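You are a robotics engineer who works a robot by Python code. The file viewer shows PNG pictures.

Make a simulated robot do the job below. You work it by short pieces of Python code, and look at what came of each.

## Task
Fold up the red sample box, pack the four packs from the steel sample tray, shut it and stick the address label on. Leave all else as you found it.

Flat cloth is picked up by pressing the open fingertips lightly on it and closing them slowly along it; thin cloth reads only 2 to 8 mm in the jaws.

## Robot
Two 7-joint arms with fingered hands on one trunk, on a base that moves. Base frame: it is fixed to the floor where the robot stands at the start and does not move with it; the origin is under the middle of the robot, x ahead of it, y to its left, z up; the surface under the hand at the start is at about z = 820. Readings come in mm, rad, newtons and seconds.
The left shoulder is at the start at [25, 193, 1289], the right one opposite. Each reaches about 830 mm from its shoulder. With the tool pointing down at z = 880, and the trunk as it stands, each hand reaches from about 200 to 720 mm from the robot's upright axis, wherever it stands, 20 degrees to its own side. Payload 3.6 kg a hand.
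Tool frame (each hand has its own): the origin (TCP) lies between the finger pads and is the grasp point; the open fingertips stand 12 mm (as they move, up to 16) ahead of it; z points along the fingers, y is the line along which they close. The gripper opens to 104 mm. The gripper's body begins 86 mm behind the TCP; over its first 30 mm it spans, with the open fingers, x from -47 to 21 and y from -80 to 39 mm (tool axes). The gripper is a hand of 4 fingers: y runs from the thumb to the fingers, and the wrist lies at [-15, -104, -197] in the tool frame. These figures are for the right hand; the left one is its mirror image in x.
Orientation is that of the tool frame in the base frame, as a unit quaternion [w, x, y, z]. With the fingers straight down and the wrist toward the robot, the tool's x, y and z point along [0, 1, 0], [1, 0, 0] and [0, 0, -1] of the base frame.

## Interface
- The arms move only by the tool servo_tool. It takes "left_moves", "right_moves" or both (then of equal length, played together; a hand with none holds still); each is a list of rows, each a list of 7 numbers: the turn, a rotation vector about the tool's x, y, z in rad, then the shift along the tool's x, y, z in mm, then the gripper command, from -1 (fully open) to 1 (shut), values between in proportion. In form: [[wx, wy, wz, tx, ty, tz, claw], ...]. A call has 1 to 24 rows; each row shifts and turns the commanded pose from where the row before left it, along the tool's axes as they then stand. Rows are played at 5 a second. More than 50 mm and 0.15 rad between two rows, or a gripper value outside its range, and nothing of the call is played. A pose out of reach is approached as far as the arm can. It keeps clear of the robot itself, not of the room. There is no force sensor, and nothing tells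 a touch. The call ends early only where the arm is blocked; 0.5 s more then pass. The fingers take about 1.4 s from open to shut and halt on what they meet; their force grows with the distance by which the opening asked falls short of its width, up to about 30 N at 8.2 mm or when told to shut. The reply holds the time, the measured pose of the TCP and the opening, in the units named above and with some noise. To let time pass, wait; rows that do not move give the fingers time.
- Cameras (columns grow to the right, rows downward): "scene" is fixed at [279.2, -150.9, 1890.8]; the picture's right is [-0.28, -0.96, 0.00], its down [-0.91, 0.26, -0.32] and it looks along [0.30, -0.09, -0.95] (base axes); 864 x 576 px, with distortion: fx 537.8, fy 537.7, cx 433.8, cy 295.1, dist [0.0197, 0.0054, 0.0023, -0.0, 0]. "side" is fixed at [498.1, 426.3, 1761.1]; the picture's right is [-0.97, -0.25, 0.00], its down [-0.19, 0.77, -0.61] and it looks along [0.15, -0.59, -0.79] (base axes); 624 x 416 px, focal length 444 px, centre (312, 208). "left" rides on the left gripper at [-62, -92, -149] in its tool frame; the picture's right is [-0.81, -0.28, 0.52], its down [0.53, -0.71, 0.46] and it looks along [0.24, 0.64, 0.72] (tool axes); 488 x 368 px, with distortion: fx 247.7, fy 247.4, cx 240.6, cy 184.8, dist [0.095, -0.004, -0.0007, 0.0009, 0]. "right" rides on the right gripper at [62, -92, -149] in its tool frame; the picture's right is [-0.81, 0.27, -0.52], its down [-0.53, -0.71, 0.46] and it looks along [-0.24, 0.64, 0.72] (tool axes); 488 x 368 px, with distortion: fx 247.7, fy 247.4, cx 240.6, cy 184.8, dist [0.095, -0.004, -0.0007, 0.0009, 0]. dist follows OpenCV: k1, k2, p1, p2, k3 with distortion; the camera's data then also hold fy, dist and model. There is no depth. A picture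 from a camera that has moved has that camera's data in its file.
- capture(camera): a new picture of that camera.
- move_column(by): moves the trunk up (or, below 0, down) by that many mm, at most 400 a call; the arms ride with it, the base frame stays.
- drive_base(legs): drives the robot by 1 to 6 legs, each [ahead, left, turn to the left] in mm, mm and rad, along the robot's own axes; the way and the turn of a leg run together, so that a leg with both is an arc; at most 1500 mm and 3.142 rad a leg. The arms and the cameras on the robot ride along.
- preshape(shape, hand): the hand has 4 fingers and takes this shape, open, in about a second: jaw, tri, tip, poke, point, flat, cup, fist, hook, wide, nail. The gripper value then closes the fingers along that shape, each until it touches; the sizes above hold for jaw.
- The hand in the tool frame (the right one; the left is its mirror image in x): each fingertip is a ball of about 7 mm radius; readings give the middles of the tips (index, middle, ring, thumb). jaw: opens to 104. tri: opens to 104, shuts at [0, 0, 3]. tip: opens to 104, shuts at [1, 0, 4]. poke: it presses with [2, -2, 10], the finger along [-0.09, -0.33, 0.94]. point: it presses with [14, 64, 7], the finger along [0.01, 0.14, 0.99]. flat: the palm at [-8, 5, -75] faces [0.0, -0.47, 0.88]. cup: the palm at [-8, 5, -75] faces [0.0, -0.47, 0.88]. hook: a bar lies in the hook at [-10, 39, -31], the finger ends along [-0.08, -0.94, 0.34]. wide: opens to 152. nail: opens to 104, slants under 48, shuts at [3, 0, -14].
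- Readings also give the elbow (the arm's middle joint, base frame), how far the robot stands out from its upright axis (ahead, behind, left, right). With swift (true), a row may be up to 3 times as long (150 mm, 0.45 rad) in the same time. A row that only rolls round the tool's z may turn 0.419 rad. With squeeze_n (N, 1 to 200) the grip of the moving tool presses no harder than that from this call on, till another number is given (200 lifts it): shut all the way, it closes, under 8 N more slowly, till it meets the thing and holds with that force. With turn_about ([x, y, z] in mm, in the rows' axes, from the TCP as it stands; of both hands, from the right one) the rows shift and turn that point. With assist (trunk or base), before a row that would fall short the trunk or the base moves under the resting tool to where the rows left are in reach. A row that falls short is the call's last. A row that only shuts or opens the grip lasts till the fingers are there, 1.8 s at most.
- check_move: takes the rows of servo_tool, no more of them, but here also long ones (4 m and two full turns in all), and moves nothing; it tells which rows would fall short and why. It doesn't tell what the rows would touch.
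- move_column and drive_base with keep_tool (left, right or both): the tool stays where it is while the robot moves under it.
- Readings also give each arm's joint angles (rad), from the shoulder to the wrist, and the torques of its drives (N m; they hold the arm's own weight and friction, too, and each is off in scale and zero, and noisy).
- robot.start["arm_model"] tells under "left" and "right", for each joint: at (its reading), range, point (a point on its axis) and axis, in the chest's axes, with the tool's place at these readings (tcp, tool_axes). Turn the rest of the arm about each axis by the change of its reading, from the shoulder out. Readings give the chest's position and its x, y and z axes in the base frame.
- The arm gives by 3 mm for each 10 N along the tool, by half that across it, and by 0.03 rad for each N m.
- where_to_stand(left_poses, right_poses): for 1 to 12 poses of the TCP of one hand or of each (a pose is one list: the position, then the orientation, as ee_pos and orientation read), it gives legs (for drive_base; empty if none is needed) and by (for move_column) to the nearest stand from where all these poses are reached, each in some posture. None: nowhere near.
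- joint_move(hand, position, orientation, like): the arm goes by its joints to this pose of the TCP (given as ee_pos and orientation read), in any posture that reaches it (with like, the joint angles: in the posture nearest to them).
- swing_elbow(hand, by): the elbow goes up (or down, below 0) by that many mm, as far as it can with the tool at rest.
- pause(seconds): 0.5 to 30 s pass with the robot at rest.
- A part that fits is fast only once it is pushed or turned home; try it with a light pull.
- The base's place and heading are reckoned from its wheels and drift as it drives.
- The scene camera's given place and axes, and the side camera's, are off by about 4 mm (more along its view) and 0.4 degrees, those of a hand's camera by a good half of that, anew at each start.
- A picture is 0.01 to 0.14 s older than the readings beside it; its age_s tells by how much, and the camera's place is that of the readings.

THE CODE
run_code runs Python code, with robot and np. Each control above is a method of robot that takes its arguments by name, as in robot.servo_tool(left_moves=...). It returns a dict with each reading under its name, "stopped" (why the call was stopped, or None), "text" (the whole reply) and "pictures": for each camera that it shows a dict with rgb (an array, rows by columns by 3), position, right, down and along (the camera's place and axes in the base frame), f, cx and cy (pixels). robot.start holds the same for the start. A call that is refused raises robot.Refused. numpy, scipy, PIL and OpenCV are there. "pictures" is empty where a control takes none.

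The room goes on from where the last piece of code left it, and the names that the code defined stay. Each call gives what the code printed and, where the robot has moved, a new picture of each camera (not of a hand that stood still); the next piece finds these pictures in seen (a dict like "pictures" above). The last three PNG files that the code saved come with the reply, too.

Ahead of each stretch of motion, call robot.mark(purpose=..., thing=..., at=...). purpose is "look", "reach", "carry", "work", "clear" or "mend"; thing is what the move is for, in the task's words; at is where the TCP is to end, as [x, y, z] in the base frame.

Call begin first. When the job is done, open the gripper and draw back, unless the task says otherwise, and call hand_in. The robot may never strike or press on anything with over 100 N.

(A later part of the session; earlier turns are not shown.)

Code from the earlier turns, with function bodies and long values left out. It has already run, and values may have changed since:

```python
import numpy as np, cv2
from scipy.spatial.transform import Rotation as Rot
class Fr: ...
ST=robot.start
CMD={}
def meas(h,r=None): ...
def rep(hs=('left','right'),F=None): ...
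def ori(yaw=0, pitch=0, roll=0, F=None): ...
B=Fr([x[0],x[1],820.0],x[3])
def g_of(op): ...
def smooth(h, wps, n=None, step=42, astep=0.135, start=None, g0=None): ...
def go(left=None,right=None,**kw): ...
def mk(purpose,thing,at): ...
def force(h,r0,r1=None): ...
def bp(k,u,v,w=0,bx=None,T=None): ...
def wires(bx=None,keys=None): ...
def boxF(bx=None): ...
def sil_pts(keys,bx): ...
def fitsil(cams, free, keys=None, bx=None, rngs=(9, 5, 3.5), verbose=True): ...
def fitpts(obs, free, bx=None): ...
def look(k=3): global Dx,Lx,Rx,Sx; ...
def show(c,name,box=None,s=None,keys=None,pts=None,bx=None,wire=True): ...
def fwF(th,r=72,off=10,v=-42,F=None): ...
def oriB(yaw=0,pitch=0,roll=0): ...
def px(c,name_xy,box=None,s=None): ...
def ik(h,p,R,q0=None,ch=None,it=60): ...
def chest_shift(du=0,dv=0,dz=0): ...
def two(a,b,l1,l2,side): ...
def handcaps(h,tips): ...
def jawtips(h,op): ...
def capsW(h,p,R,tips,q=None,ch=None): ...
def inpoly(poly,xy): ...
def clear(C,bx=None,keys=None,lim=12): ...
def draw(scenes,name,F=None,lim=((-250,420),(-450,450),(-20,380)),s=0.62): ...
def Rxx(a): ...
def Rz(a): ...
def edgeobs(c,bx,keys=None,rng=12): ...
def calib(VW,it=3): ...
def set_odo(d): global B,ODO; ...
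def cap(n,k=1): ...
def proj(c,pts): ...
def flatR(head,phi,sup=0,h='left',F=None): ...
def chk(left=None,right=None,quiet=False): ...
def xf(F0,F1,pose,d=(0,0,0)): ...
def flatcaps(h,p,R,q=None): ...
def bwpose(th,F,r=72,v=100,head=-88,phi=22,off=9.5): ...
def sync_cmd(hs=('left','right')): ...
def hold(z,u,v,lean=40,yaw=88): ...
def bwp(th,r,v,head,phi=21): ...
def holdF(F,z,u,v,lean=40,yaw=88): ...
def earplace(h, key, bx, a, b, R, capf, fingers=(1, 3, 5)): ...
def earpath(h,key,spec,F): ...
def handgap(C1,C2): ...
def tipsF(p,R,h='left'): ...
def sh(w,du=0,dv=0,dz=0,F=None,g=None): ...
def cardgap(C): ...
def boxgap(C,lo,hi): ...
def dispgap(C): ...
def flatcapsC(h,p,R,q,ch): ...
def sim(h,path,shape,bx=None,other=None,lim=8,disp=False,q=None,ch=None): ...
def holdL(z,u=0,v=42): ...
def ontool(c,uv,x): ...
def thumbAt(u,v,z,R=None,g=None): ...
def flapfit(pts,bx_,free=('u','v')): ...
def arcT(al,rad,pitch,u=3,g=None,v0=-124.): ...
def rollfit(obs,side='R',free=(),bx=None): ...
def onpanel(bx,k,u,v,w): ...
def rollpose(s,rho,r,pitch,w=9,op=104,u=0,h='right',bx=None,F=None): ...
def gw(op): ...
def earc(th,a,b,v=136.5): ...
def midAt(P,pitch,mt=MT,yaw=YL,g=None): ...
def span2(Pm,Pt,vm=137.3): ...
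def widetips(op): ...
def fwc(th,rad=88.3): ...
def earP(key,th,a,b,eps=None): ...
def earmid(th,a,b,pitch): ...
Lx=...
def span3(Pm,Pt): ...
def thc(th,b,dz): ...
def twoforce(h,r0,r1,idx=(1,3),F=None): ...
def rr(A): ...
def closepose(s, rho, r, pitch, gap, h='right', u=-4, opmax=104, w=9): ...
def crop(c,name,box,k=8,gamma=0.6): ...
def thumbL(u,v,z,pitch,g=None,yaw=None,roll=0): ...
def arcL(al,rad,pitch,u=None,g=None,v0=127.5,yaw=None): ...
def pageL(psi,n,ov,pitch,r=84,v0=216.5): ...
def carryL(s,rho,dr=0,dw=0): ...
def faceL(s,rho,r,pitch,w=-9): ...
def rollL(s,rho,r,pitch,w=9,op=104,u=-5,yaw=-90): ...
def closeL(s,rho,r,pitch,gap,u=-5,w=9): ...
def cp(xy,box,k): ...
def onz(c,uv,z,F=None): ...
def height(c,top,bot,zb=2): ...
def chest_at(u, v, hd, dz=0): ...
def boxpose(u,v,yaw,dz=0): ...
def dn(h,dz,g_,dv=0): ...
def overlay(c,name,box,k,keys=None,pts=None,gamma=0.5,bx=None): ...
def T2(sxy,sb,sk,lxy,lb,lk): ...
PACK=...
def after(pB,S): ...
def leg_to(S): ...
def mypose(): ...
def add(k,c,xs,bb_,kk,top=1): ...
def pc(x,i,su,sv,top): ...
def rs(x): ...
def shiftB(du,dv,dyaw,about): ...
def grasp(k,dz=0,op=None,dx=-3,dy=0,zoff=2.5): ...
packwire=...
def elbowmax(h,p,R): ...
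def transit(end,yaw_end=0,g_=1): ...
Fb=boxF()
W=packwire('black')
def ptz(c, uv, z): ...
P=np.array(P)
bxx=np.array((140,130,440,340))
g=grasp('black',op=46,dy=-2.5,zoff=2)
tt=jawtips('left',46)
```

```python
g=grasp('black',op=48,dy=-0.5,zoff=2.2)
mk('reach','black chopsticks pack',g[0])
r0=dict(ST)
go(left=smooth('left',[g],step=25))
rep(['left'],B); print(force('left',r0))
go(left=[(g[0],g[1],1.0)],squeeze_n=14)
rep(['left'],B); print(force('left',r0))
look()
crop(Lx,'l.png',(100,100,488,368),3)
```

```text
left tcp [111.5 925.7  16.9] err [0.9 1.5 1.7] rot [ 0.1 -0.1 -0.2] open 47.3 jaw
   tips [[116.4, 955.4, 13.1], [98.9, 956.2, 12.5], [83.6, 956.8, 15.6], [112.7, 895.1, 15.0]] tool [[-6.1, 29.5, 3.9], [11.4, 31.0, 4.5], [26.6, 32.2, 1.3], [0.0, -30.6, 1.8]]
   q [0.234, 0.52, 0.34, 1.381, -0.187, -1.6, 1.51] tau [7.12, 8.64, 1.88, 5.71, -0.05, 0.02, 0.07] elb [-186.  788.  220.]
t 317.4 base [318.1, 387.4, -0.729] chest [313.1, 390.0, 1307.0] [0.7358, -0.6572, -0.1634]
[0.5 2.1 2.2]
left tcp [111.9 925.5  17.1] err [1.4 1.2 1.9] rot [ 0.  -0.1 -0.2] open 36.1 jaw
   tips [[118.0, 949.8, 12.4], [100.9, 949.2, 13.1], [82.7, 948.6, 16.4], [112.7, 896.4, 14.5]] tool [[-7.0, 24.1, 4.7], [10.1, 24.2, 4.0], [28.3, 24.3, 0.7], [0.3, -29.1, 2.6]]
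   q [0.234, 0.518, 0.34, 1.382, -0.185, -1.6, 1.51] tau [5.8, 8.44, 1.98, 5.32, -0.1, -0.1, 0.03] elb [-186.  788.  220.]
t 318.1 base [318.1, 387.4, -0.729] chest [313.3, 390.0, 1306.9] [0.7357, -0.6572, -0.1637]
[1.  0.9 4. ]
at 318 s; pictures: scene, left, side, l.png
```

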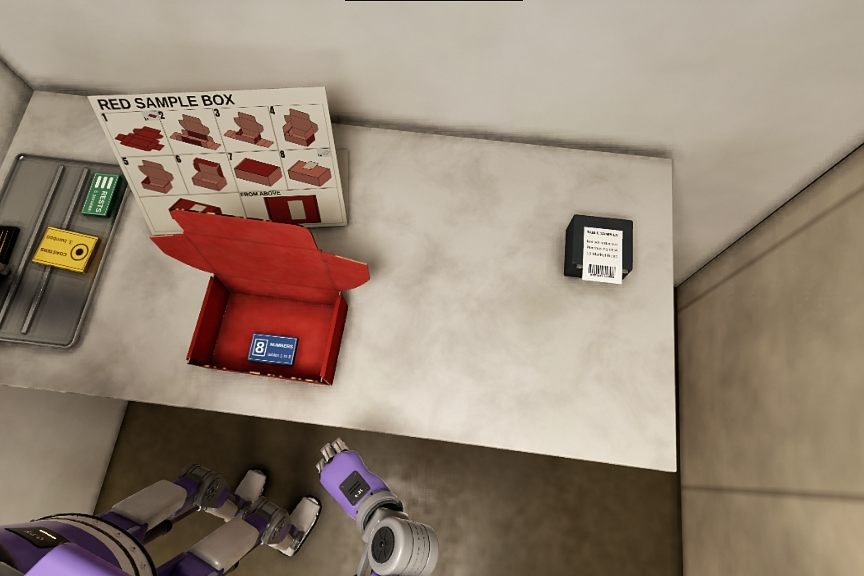

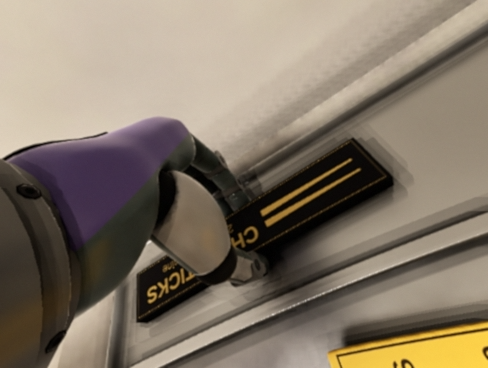

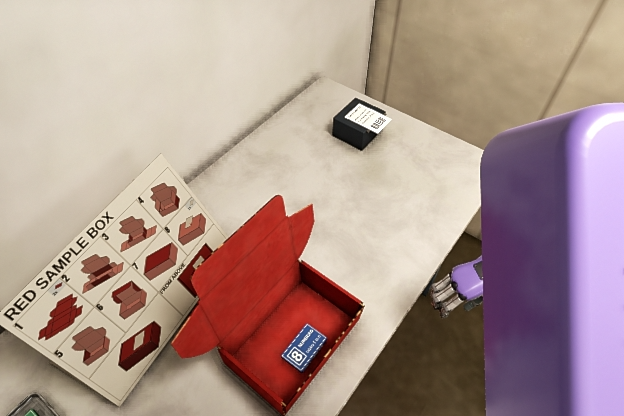

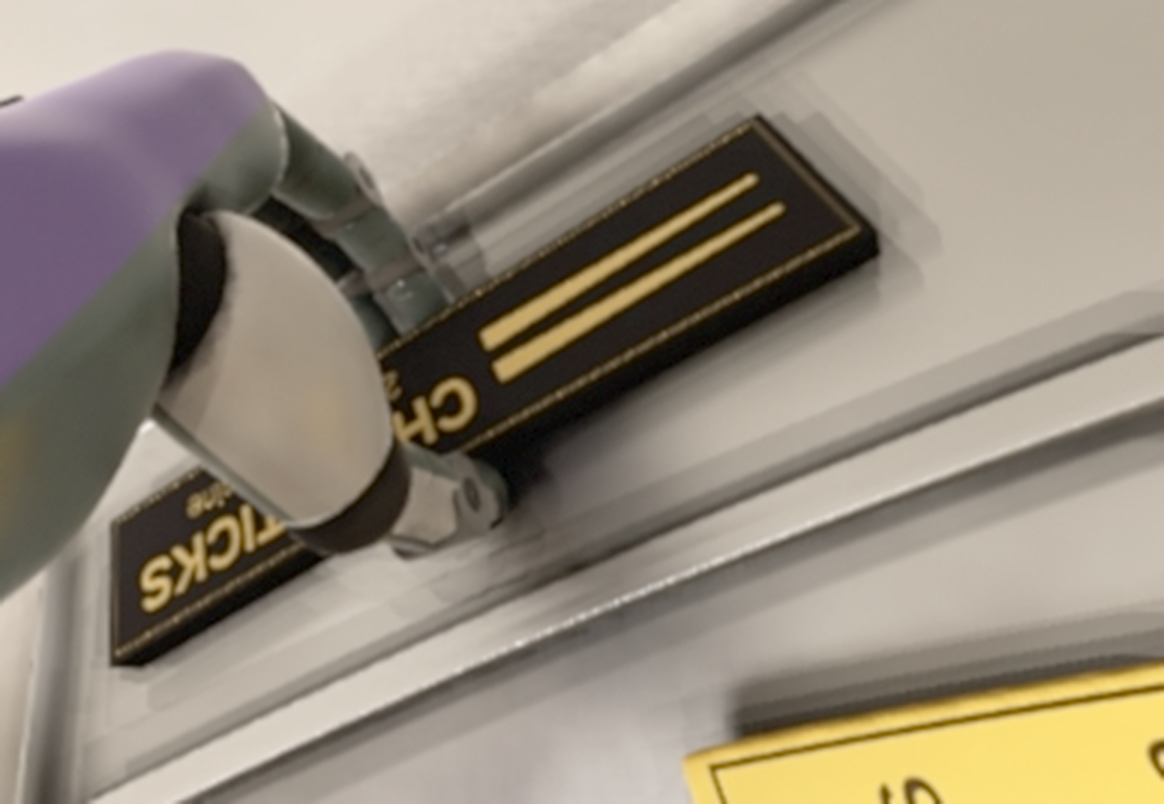

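```python
p,R=CMD['left']
mk('carry','black chopsticks pack into the box',Fb.w([38,0,16]))
go(left=smooth('left',[(p+B.R@[0,-2,18],R,None),(p+B.R@[-4,-14,55],R,None)],step=22))
rep(['left'],B)
look()
crop(Lx,'l.png',(100,100,488,368),3)
crop(Sx,'s.png',(0,130,160,370),4)
```

```text
left tcp [105.2 912.   69.4] err [-1.3  1.7 -0.8] rot [ 0.1  0.  -0.2] open 33.3 jaw
   tips [[110.5, 935.4, 65.3], [93.2, 934.2, 65.0], [78.2, 933.0, 69.7], [107.2, 885.2, 66.4]] tool [[-6.2, 23.2, 4.1], [11.2, 22.7, 4.4], [26.2, 22.1, -0.2], [-0.9, -26.8, 2.9]]
   q [0.206, 0.545, 0.356, 1.581, -0.159, -1.787, 1.47] tau [8.21, 10.62, 2.94, 6.86, -0.61, 0.18, 0.06] elb [-191.  794.  228.]
t 319.4 base [318.1, 387.4, -0.729] chest [313.3, 390.5, 1307.4] [0.736, -0.6575, -0.1613]
at 319 s; pictures: scene, left, side, l.png, s.png
```

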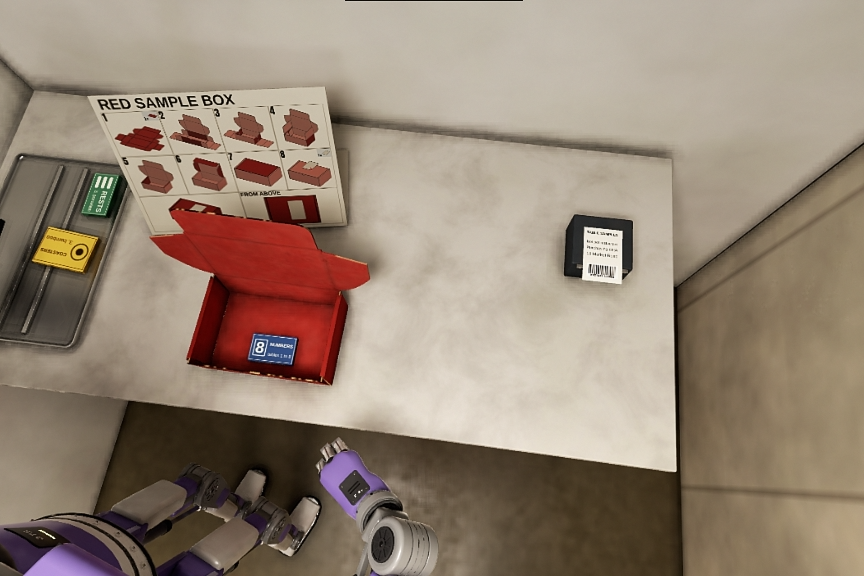

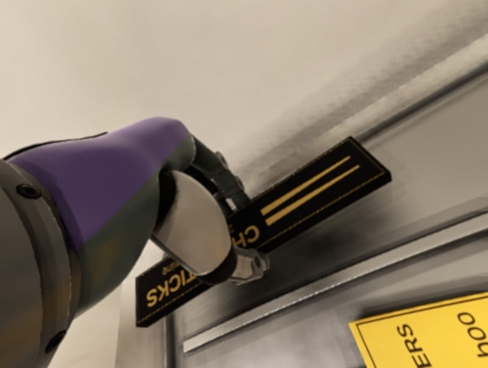

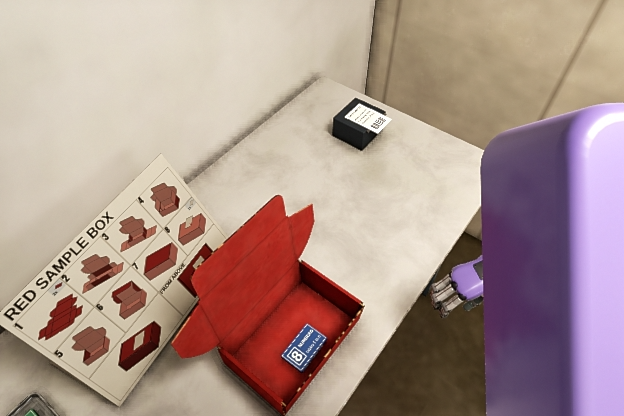

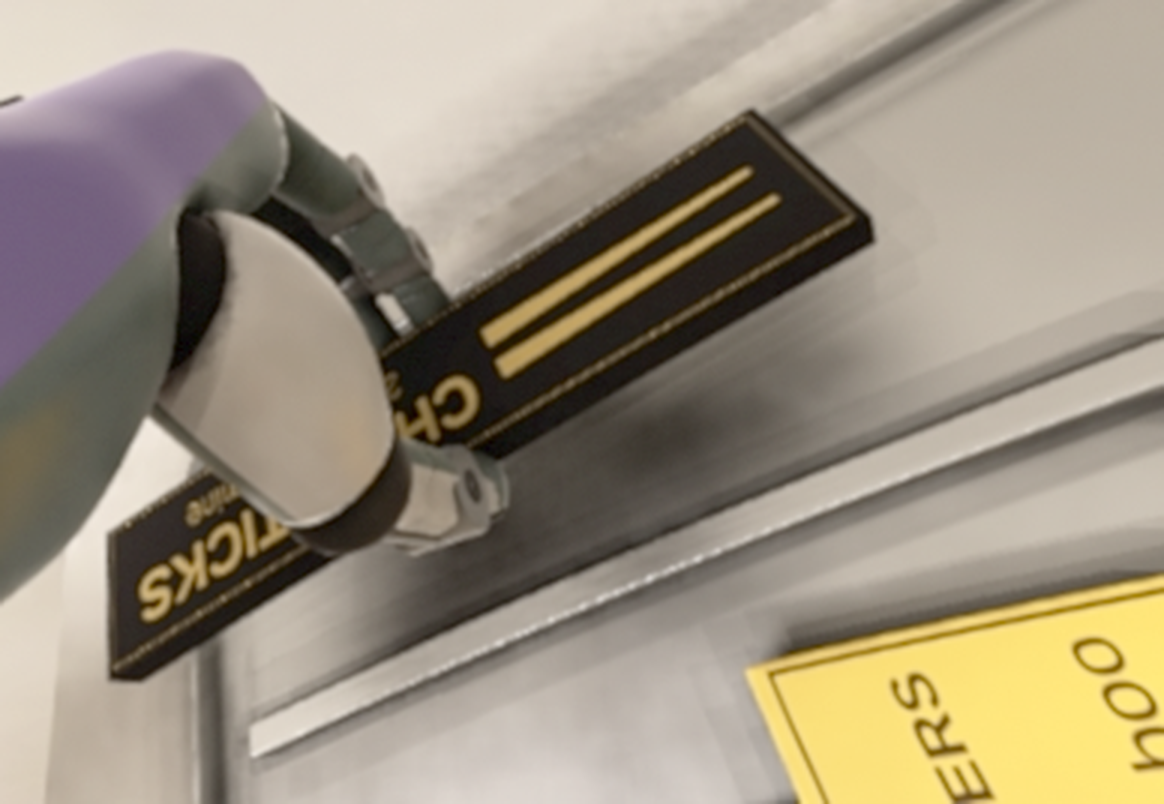

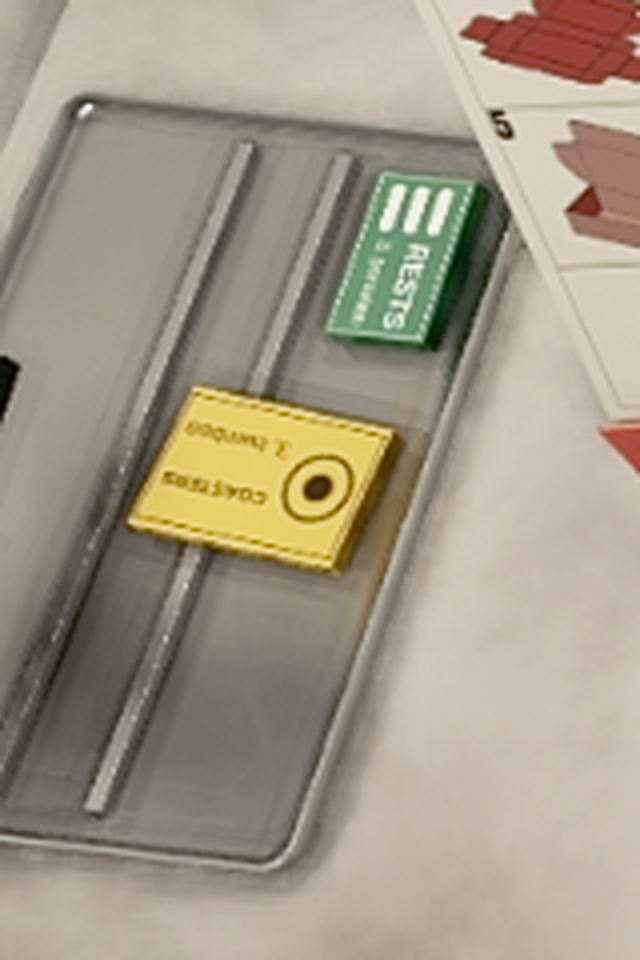

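```python
from scipy.optimize import least_squares
def inhand(c,h,pix,L,w,t,x0=None):
    # pix: list of ((sx,sy,top),uv) ; returns centre & rotvec in tool frame
    p,R=meas(h)
    def f(x):
        Rp=Rot.from_rotvec(x[3:6]).as_matrix(); r=[]
        for (sx,sy,sz),uv in pix:
            q=p+R@(x[:3]+Rp@[sx*L/2,sy*w/2,-sz*t/2]); r+=list(np.asarray(proj(c,np.array([q]))).ravel()[:2]-uv)
        r+=[(x[2]-x0[2])*0.3,x[3]*8]
        return r
    s=least_squares(f,x0); return s.x,np.abs(s.fun).max()
bb=np.array((100,100,488,368))
x,e=inhand(Lx,'left',[((-1,1,1),cp((752,108),bb,3)),((-1,-1,1),cp((872,215),bb,3)),((1,-1,1),cp((108,675),bb,3)),((1,1,1),cp((107,532),bb,3)),((-1,-1,-1),cp((874,243),bb,3)),((1,-1,-1),cp((140,682),bb,3))],209.2,38.3,10.5,np.array([3,-2,6,0,0,0.]))
print(x[:3].round(1),np.degrees(x[3:]).round(1),e)
HP=x
def heldwire(p,R,x,L,w,t):
    Rp=Rot.from_rotvec(x[3:6]).as_matrix()
    return np.array([p+R@(x[:3]+Rp@[sx*L/2,sy*w/2,-sz*t/2]) for sx in (-1,1) for sy in (-1,1) for sz in (1,-1)])
for pit in (0,8,15,20):
  for u in (36,42):
    R=ori(0,pit,0,Fb); p=Fb.w([u,0,17+pit*0.28])
    print(pit,u,end=' '); sim('left',[(p,R,g_of(46))],'jaw',lim=12)
    print('     ',Fb.l(heldwire(p,R,HP,209.2,38.3,10.5))[1::2].round(0).tolist())
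```

```text
[ 1.9 -1.8  5.3] [ 0.5  1.  -2.1] 0.9902673452476165
0 36 0 [[66.0, 11.0, 13.0], [5.0, -0.0, 14.0]] ik 0 q4 1.42 {'base/i2': 2, 'base/m2': 2, 'base/r2': 6, 'base/t2': 3, 'bw/i1': -11, 'bw/i2': -9, 'bw/m1': -11, 'bw/m2': -9, 'bw/r1': -10, 'bw/r2': -9, 'lid/i1': 7, 'lid/m1': 2, 'lid/r1': 5, 'lid/p': 12, 'table/i2': 5, 'table/m2': 5, 'table/r2': 9, 'table/t2': 6}  
      [[19.0, -103.0, 5.0], [57.0, -102.0, 4.0], [11.0, 106.0, 8.0], [49.0, 107.0, 8.0]]
0 42 0 [[72.0, 11.0, 13.0], [11.0, -0.0, 14.0]] ik 0 q4 1.4 {'base/i2': 2, 'base/m2': 2, 'base/r2': 6, 'base/t2': 3, 'bw/i1': -11, 'bw/i2': -9, 'bw/m1': -11, 'bw/m2': -9, 'bw/r1': -11, 'bw/r2': -9, 'bw/p': 9, 'lid/i1': 1, 'lid/m1': -3, 'lid/r1': 0, 'lid/p': 6, 'table/i2': 5, 'table/m2': 5, 'table/r2': 9, 'table/t2': 6}  
      [[25.0, -103.0, 5.0], [63.0, -102.0, 4.0], [17.0, 106.0, 8.0], [55.0, 107.0, 8.0]]
8 36 0 [[66.0, 11.0, 19.0], [6.0, -0.0, 12.0]] ik 0 q4 1.45 {'base/i2': 9, 'base/m2': 8, 'base/t2': 1, 'bw/i1': -5, 'bw/i2': -4, 'bw/m1': -9, 'bw/m2': -8, 'bw/r1': -5, 'bw/r2': -4, 'lid/i1': 10, 'lid/m1': 5, 'lid/r1': 8, 'table/i2': 12, 'table/m2': 11, 'table/t2': 4}  
      [[21.0, -103.0, 5.0], [59.0, -102.0, 10.0], [13.0, 106.0, 7.0], [51.0, 107.0, 12.0]]
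8 42 0 [[72.0, 11.0, 19.0], [12.0, 0.0, 12.0]] ik 0 q4 1.43 {'base/i2': 9, 'base/m2': 8, 'base/t2': 1, 'bw/i1': -11, 'bw/i2': -9, 'bw/m1': -10, 'bw/m2': -9, 'bw/r1': -11, 'bw/r2': -9, 'lid/i1': 5, 'lid/m1': 0, 'lid/r1': 3, 'lid/r2': 11, 'table/i2': 12, 'table/m2': 11, 'table/t2': 4}  
      [[27.0, -103.0, 5.0], [65.0, -102.0, 10.0], [19.0, 106.0, 7.0], [57.0, 107.0, 12.0]]
15 36 0 [[66.0, 11.0, 25.0], [7.0, -0.0, 11.0]] ik 0 q4 1.45 {'base/t2': 0, 'bw/i1': 1, 'bw/i2': 2, 'bw/m1': -3, 'bw/m2': -2, 'bw/r1': 1, 'bw/r2': 2, 'lid/i1': 11, 'lid/m1': 6, 'lid/m2': 8, 'lid/r1': 8, 'lid/r2': 9, 'table/t2': 3}  
      [[23.0, -103.0, 5.0], [60.0, -102.0, 14.0], [14.0, 106.0, 6.0], [51.0, 107.0, 16.0]]
15 42 0 [[72.0, 11.0, 25.0], [13.0, 0.0, 11.0]] ik 0 q4 1.43 {'base/t2': 0, 'bw/i1': -5, 'bw/i2': -4, 'bw/m1': -9, 'bw/m2': -8, 'bw/r1': -5, 'bw/r2': -3, 'lid/i1': 6, 'lid/i2': 10, 'lid/m1': 2, 'lid/m2': 6, 'lid/r1': 4, 'lid/r2': 6, 'table/t2': 3}  
      [[29.0, -103.0, 5.0], [66.0, -102.0, 14.0], [20.0, 106.0, 6.0], [57.0, 107.0, 16.0]]
20 36 0 [[66.0, 11.0, 29.0], [8.0, -0.0, 10.0]] ik 0 q4 1.44 {'base/t2': -1, 'bw/i1': 5, 'bw/i2': 6, 'bw/m1': 2, 'bw/m2': 3, 'bw/r1': 6, 'bw/r2': 7, 'lid/i1': 11, 'lid/m1': 6, 'lid/m2': 8, 'lid/r1': 9, 'lid/r2': 10, 'table/t2': 2}  
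      [[24.0, -103.0, 5.0], [60.0, -102.0, 18.0], [16.0, 106.0, 6.0], [52.0, 107.0, 19.0]]
20 42 0 [[72.0, 11.0, 29.0], [14.0, 0.0, 10.0]] ik 0 q4 1.42 {'base/t2': -1, 'bw/i1': -1, 'bw/i2': 0, 'bw/m1': -4, 'bw/m2': -3, 'bw/r1': 0, 'bw/r2': 1, 'lid/i1': 7, 'lid/i2': 8, 'lid/m1': 2, 'lid/m2': 3, 'lid/r1': 4, 'lid/r2': 5, 'table/t2': 2}  
      [[30.0, -103.0, 5.0], [66.0, -102.0, 18.0], [22.0, 106.0, 6.0], [58.0, 107.0, 19.0]]
at 319 s; pictures: none, as the robot has not moved
```

```python
wps=[(B.w([85,820,105]),ori(76,0),None),(B.w([55,690,118]),ori(48,0),None),(B.w([35,540,124]),ori(18,2),None),(B.w([42,410,124]),ori(2,6),None),(Fb.w([12,1,116]),ori(-2.2,10,0,Fb),None)]
path=smooth('left',wps)
for p_,R_,g_ in path:
    w_=Fb.l(heldwire(p_,R_,HP,209.2,38.3,10.5)); print(w_.min(0).round(0),w_.max(0).round(0))
Cs=sim('left',[(a,b,g_of(36)) for a,b,c in path],'jaw',lim=20)
fin=[(Fb.w([24,1,70]),ori(-2.2,15,0,Fb),None),(Fb.w([35,1,22.5]),ori(-2.2,18,0,Fb),None)]
path2=smooth('left',fin,step=28,start=path[-1][:2])
Cs=sim('left',[(a,b,g_of(36)) for a,b,c in path2],'jaw',lim=14)
if chk(left=path+path2[:24-len(path)]):
    go(left=path)
    rep(['left'],Fb); look()
    W=heldwire(*meas('left'),HP,209.2,38.3,10.5)
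    show(Lx,'l.png',pts=list(W),keys=['base','bw','fw','sL','sR','iL','iR'])
    crop(Sx,'s.png',(150,190,390,420),4)
```

```text
[-56. 560.  68.] [154. 602.  83.]
[-65. 515.  84.] [147. 573.  99.]
[-74. 467.  93.] [139. 549. 108.]
[-81. 420.  98.] [129. 527. 113.]
[-86. 375. 101.] [118. 505. 116.]
[-88. 330. 104.] [106. 481. 119.]
[-88. 286. 106.] [ 93. 455. 121.]
[-86. 242. 109.] [ 79. 426. 122.]
[-82. 199. 110.] [ 64. 396. 124.]
[-75. 157. 111.] [ 50. 363. 126.]
[-66. 117. 111.] [ 39. 327. 126.]
[-56.  76. 111.] [ 33. 288. 126.]
[-44.  35. 110.] [ 28. 247. 127.]
[-31.  -5. 110.] [ 25. 207. 127.]
[-23. -45. 108.] [ 27. 166. 125.]
[-13. -84. 103.] [ 30. 126. 122.]
[  -9. -102.  101.] [ 31. 108. 120.]
0 [[40.0, 608.0, 77.0], [51.0, 557.0, 78.0]] ik 0 q4 1.7 {}  
1 [[35.0, 572.0, 93.0], [39.0, 520.0, 94.0]] ik 0 q4 1.86 {}  
2 [[30.0, 536.0, 102.0], [28.0, 484.0, 103.0]] ik 0 q4 1.98 {}  
3 [[26.0, 502.0, 107.0], [17.0, 450.0, 108.0]] ik 0 q4 2.09 {}  
4 [[21.0, 468.0, 110.0], [6.0, 418.0, 111.0]] ik 0 q4 2.17 {}  
5 [[17.0, 433.0, 113.0], [-4.0, 385.0, 114.0]] ik 0 q4 2.24 {}  
6 [[14.0, 396.0, 115.0], [-13.0, 352.0, 116.0]] ik 0 q4 2.29 {}  
7 [[12.0, 358.0, 117.0], [-22.0, 318.0, 118.0]] ik 0 q4 2.32 {}  
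8 [[9.0, 319.0, 119.0], [-29.0, 283.0, 119.0]] ik 0 q4 2.34 {}  
9 [[9.0, 279.0, 120.0], [-34.0, 249.0, 120.0]] ik 0 q4 2.34 {}  
10 [[10.0, 238.0, 121.0], [-36.0, 213.0, 120.0]] ik 0 q4 2.31 {}  
11 [[13.0, 196.0, 122.0], [-35.0, 175.0, 120.0]] ik 0 q4 2.25 {}  
12 [[18.0, 153.0, 122.0], [-32.0, 136.0, 119.0]] ik 0 q4 2.18 {}  
13 [[23.0, 111.0, 123.0], [-28.0, 98.0, 119.0]] ik 0 q4 2.09 {}  
14 [[28.0, 70.0, 121.0], [-22.0, 59.0, 116.0]] ik 0 q4 1.98 {}  
15 [[35.0, 29.0, 118.0], [-16.0, 19.0, 111.0]] ik 0 q4 1.85 {}  
16 [[38.0, 11.0, 116.0], [-13.0, 2.0, 109.0]] ik 0 q4 1.79 {}  
0 [[41.0, 11.0, 103.0], [-9.0, 2.0, 94.0]] ik 0 q4 1.75 {}  
1 [[47.0, 11.0, 81.0], [-3.0, 2.0, 70.0]] ik 0 q4 1.68 {}  
2 [[53.0, 11.0, 59.0], [3.0, 2.0, 46.0]] ik 0 q4 1.6 {'lid/m1': 11, 'lid/m2': 13}  
3 [[58.0, 11.0, 37.0], [9.0, 2.0, 23.0]] ik 0 q4 1.51 {'base/t2': 12, 'bw/i1': 9, 'bw/i2': 11, 'bw/m1': 5, 'bw/m2': 6, 'bw/r1': 8, 'bw/r2': 9, 'lid/i1': 11, 'lid/i2': 12, 'lid/m1': 6, 'lid/m2': 7, 'lid/r1': 8, 'lid/r2': 10}  
4 [[60.0, 11.0, 26.0], [11.0, 2.0, 12.0]] ik 0 q4 1.47 {'base/t2': 1, 'bw/i1': 7, 'bw/i2': 8, 'bw/m1': 2, 'bw/m2': 4, 'bw/r1': 6, 'bw/r2': 7, 'lid/m1': 9, 'lid/m2': 11, 'lid/r1': 10, 'lid/r2': 12, 'table/t2': 4}  
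every row is in reach
left tcp [ 12.2   1.6 116.9] err [0.2 0.6 0.9] rot [ 0.2 -0.   0.3] open 32.7 jaw
   tips [[35.5, -5.3, 116.9], [35.7, 11.2, 115.8], [35.4, 28.9, 120.5], [-14.0, 2.3, 108.9]] tool [[-6.2, 23.2, 4.1], [10.3, 22.6, 5.2], [28.0, 22.6, 0.5], [-0.2, -27.2, 3.3]]
   q [0.531, 0.012, -0.876, 1.787, -0.454, -1.642, 1.044] tau [10.26, -4.34, 1.37, 7.33, -0.65, 0.47, 0.11] elb [-208.  280.  198.]
t 323.1 base [318.1, 387.5, -0.729] chest [314.0, 390.2, 1309.1] [0.7357, -0.6572, -0.1638]
at 323 s; pictures: scene, left, side, l.png, s.png
```

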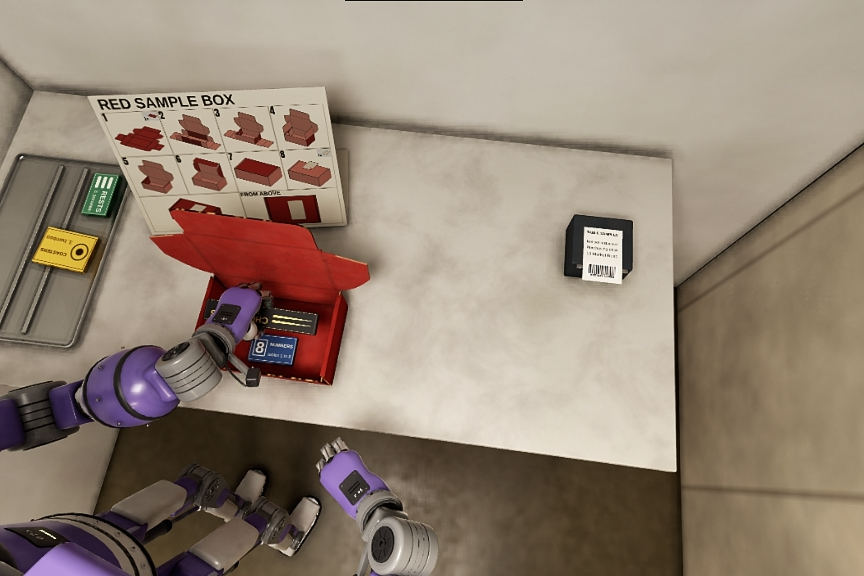

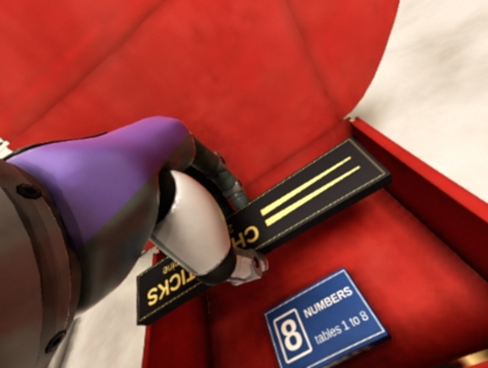

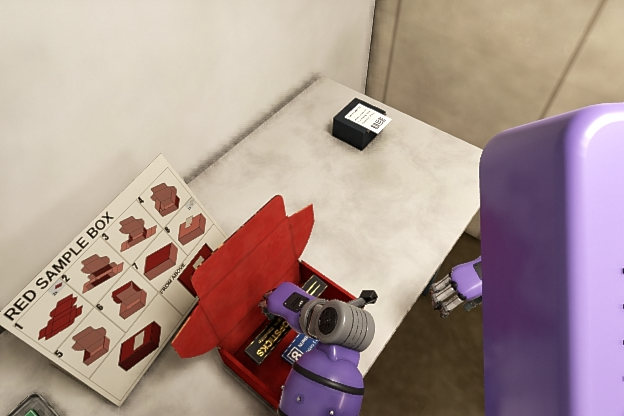

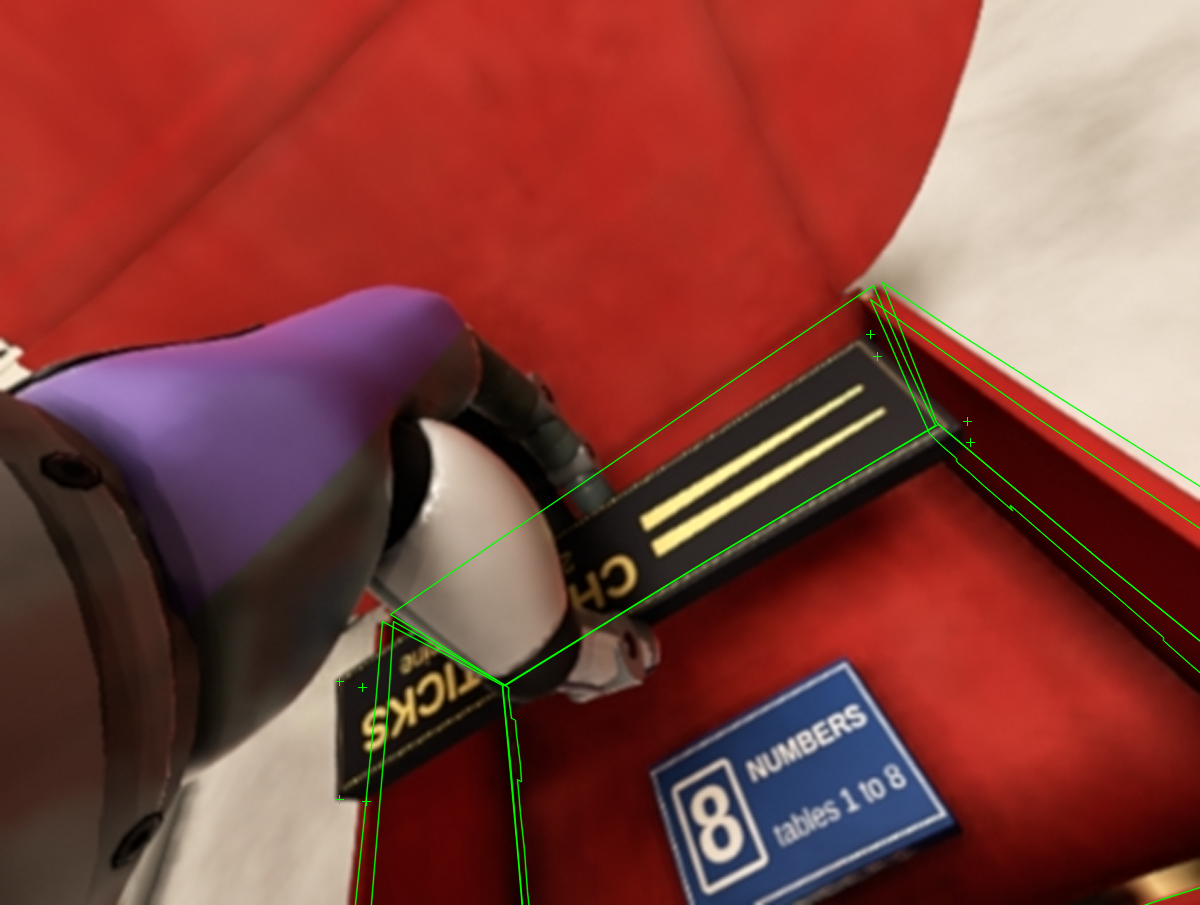

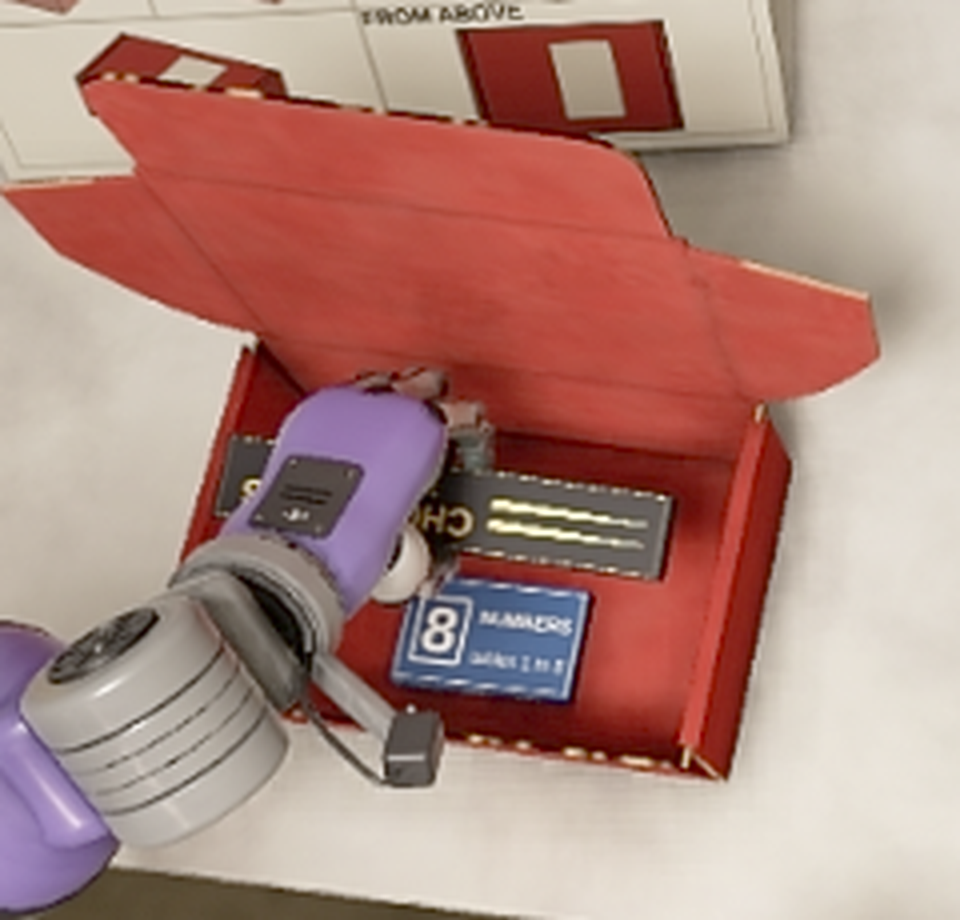

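```python
fin=[(Fb.w([23,2,70]),ori(-2.0,15.5,0,Fb),None),(Fb.w([34,2,22.5]),ori(-2.0,18.5,0,Fb),None)]
r0=dict(ST)
go(left=smooth('left',fin,step=28))
rep(['left'],Fb); print(force('left',r0)); look()
crop(Lx,'l.png',(0,0,488,368),2)
crop(Sx,'s.png',(150,190,390,420),4)
```

```text
left tcp [34.4  2.5 23.8] err [0.4 0.5 1.3] rot [-0.3 -0.  -0.1] open 32.7 jaw
   tips [[57.4, -4.5, 27.3], [57.8, 12.0, 26.0], [55.8, 30.7, 31.2], [9.6, 3.1, 12.0]] tool [[-6.2, 23.2, 4.1], [10.3, 22.6, 5.2], [28.9, 21.7, -0.7], [-0.2, -27.2, 3.3]]
   q [0.476, 0.051, -0.962, 1.477, -0.642, -1.307, 1.328] tau [8.71, -3.3, 1.28, 7.48, -0.41, 0.29, 0.1] elb [-225.  296.  192.]
t 324.4 base [318.1, 387.4, -0.729] chest [313.6, 390.5, 1309.5] [0.736, -0.6574, -0.1618]
[ 0.9 -0.8  1.1]
at 324 s; pictures: scene, left, side, l.png, s.png
```

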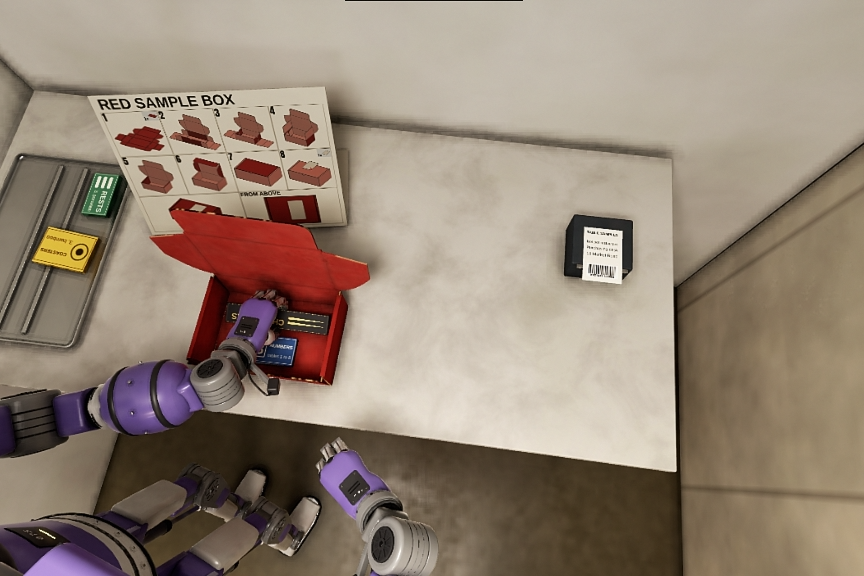

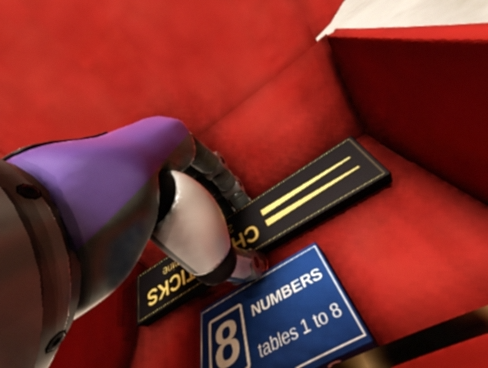

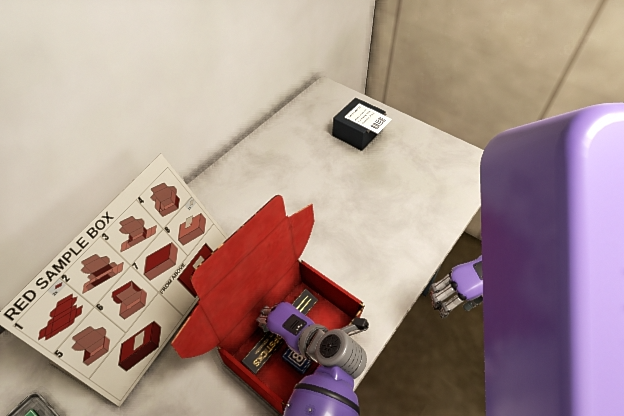

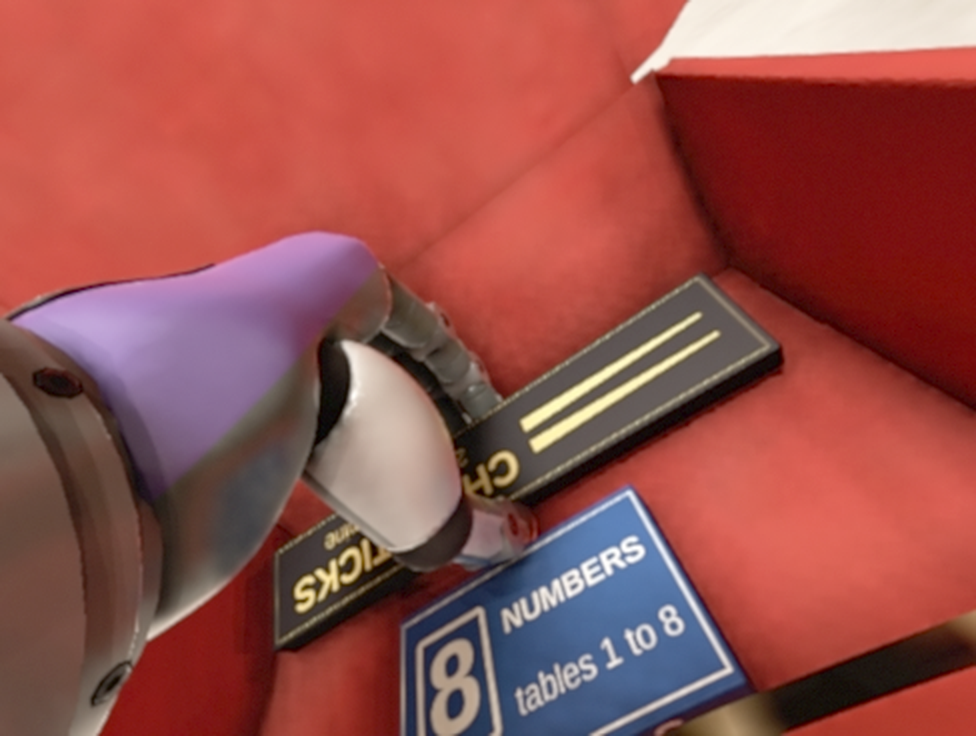

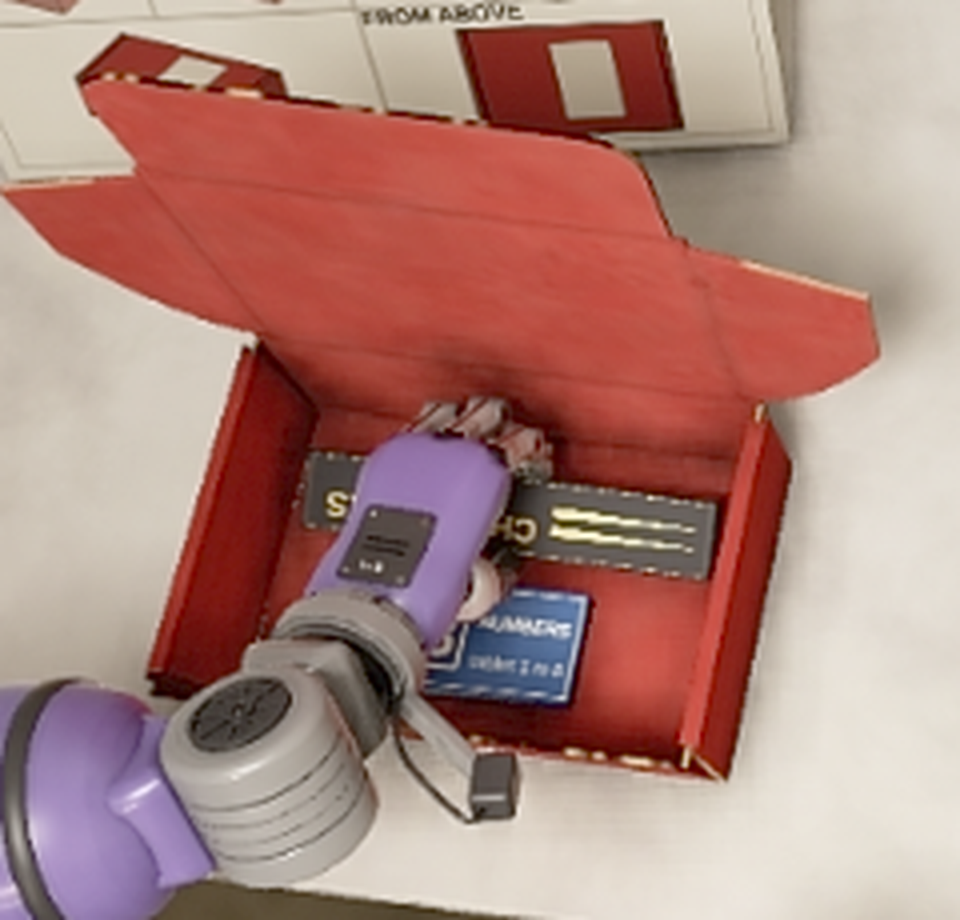

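```python
p,R=CMD['left']
PACK['yellow']['c']=np.array([174.6,786.0,15.5])
hov=grasp('yellow',dz=45,op=94,zoff=2)
wps=[(Fb.w([33,2,45]),ori(-2,18,0,Fb),g_of(43)),(Fb.w([18,8,85]),ori(-2,14,0,Fb),g_of(43)),(Fb.w([2,40,120]),ori(-3,8,0,Fb),g_of(43)),(B.w([38,440,126]),ori(-6,2),g_of(55)),(B.w([55,560,122]),ori(-10,0),g_of(75)),(B.w([130,715,100]),ori(-8,0,4),g_of(94)),hov]
path=smooth('left',wps,g0=g_of(43))
Cs=sim('left',path,'jaw',lim=12)
print(min(cardgap(C)[0] for C in Cs),elbowmax('left',hov[0],hov[1]))
if chk(left=path):
    mk('clear','black chopsticks pack',Fb.w([2,40,120]))
    go(left=[(p,R,g_of(43))]); print(ST['left_opening'])
    mk('reach','yellow coasters pack',hov[0])
    go(left=path)
    rep(['left'],B); look()
    show(Lx,'l.png',(140,130,440,368),4,pts=list(packwire('yellow')),wire=False)
    crop(Sx,'s.png',(150,190,390,420),4)
```

```text
0 [[62.0, 12.0, 51.0], [6.0, 3.0, 35.0]] ik 0 q4 1.55 {'bw/i1': 10, 'bw/i2': 11, 'bw/m1': 7, 'bw/m2': 8, 'bw/r1': 11, 'bw/r2': 11, 'lid/i1': 9, 'lid/i2': 10, 'lid/m1': 5, 'lid/m2': 6, 'lid/r1': 8, 'lid/r2': 10}  
1 [[48.0, 17.0, 86.0], [-9.0, 8.0, 73.0]] ik 0 q4 1.71 {}  
2 [[36.0, 40.0, 116.0], [-22.0, 31.0, 108.0]] ik 0 q4 1.89 {}  
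3 [[27.0, 72.0, 122.0], [-35.0, 64.0, 117.0]] ik 0 q4 2.03 {}  
4 [[27.0, 112.0, 124.0], [-40.0, 106.0, 121.0]] ik 0 q4 2.14 {}  
5 [[29.0, 152.0, 123.0], [-43.0, 148.0, 122.0]] ik 0 q4 2.23 {}  
6 [[35.0, 190.0, 122.0], [-44.0, 189.0, 122.0]] ik 0 q4 2.29 {}  
7 [[44.0, 228.0, 120.0], [-41.0, 230.0, 121.0]] ik 0 q4 2.32 {}  
8 [[57.0, 265.0, 118.0], [-35.0, 268.0, 119.0]] ik 0 q4 2.32 {}  
9 [[72.0, 301.0, 115.0], [-24.0, 305.0, 116.0]] ik 0 q4 2.28 {}  
10 [[91.0, 338.0, 111.0], [-9.0, 341.0, 112.0]] ik 0 q4 2.22 {}  
11 [[111.0, 373.0, 105.0], [7.0, 377.0, 107.0]] ik 0 q4 2.14 {}  
12 [[132.0, 407.0, 98.0], [24.0, 410.0, 100.0]] ik 0 q4 2.04 {}  
13 [[151.0, 440.0, 88.0], [42.0, 441.0, 89.0]] ik 0 q4 1.92 {}  
14 [[171.0, 472.0, 71.0], [61.0, 470.0, 72.0]] ik 0 q4 1.78 {}  
15 [[180.0, 486.0, 63.0], [71.0, 482.0, 64.0]] ik 0 q4 1.71 {}  
109 (439, 916)
every row is in reach
43.3
left tcp [175.5 781.8  65.3] err [ 1.1 -0.6 -0.3] rot [-0.   0.  -0.3] open 95.0 jaw
   tips [[228.6, 772.4, 60.1], [230.3, 789.3, 62.5], [232.4, 805.1, 67.9], [121.4, 786.1, 62.5]] tool [[-5.6, 53.7, 4.6], [11.5, 54.1, 4.0], [27.9, 54.9, 0.4], [-0.3, -54.2, 2.8]]
   q [0.031, 0.984, -0.056, 1.709, 0.569, -0.925, 0.501] tau [6.25, 11.15, 6.63, 4.84, -0.25, 0.45, 0.17] elb [-195.  891.  307.]
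t 329.8 base [318.1, 387.4, -0.729] chest [313.5, 390.6, 1309.6] [0.736, -0.6575, -0.1613]
at 330 s; pictures: scene, left, side, l.png, s.png
```

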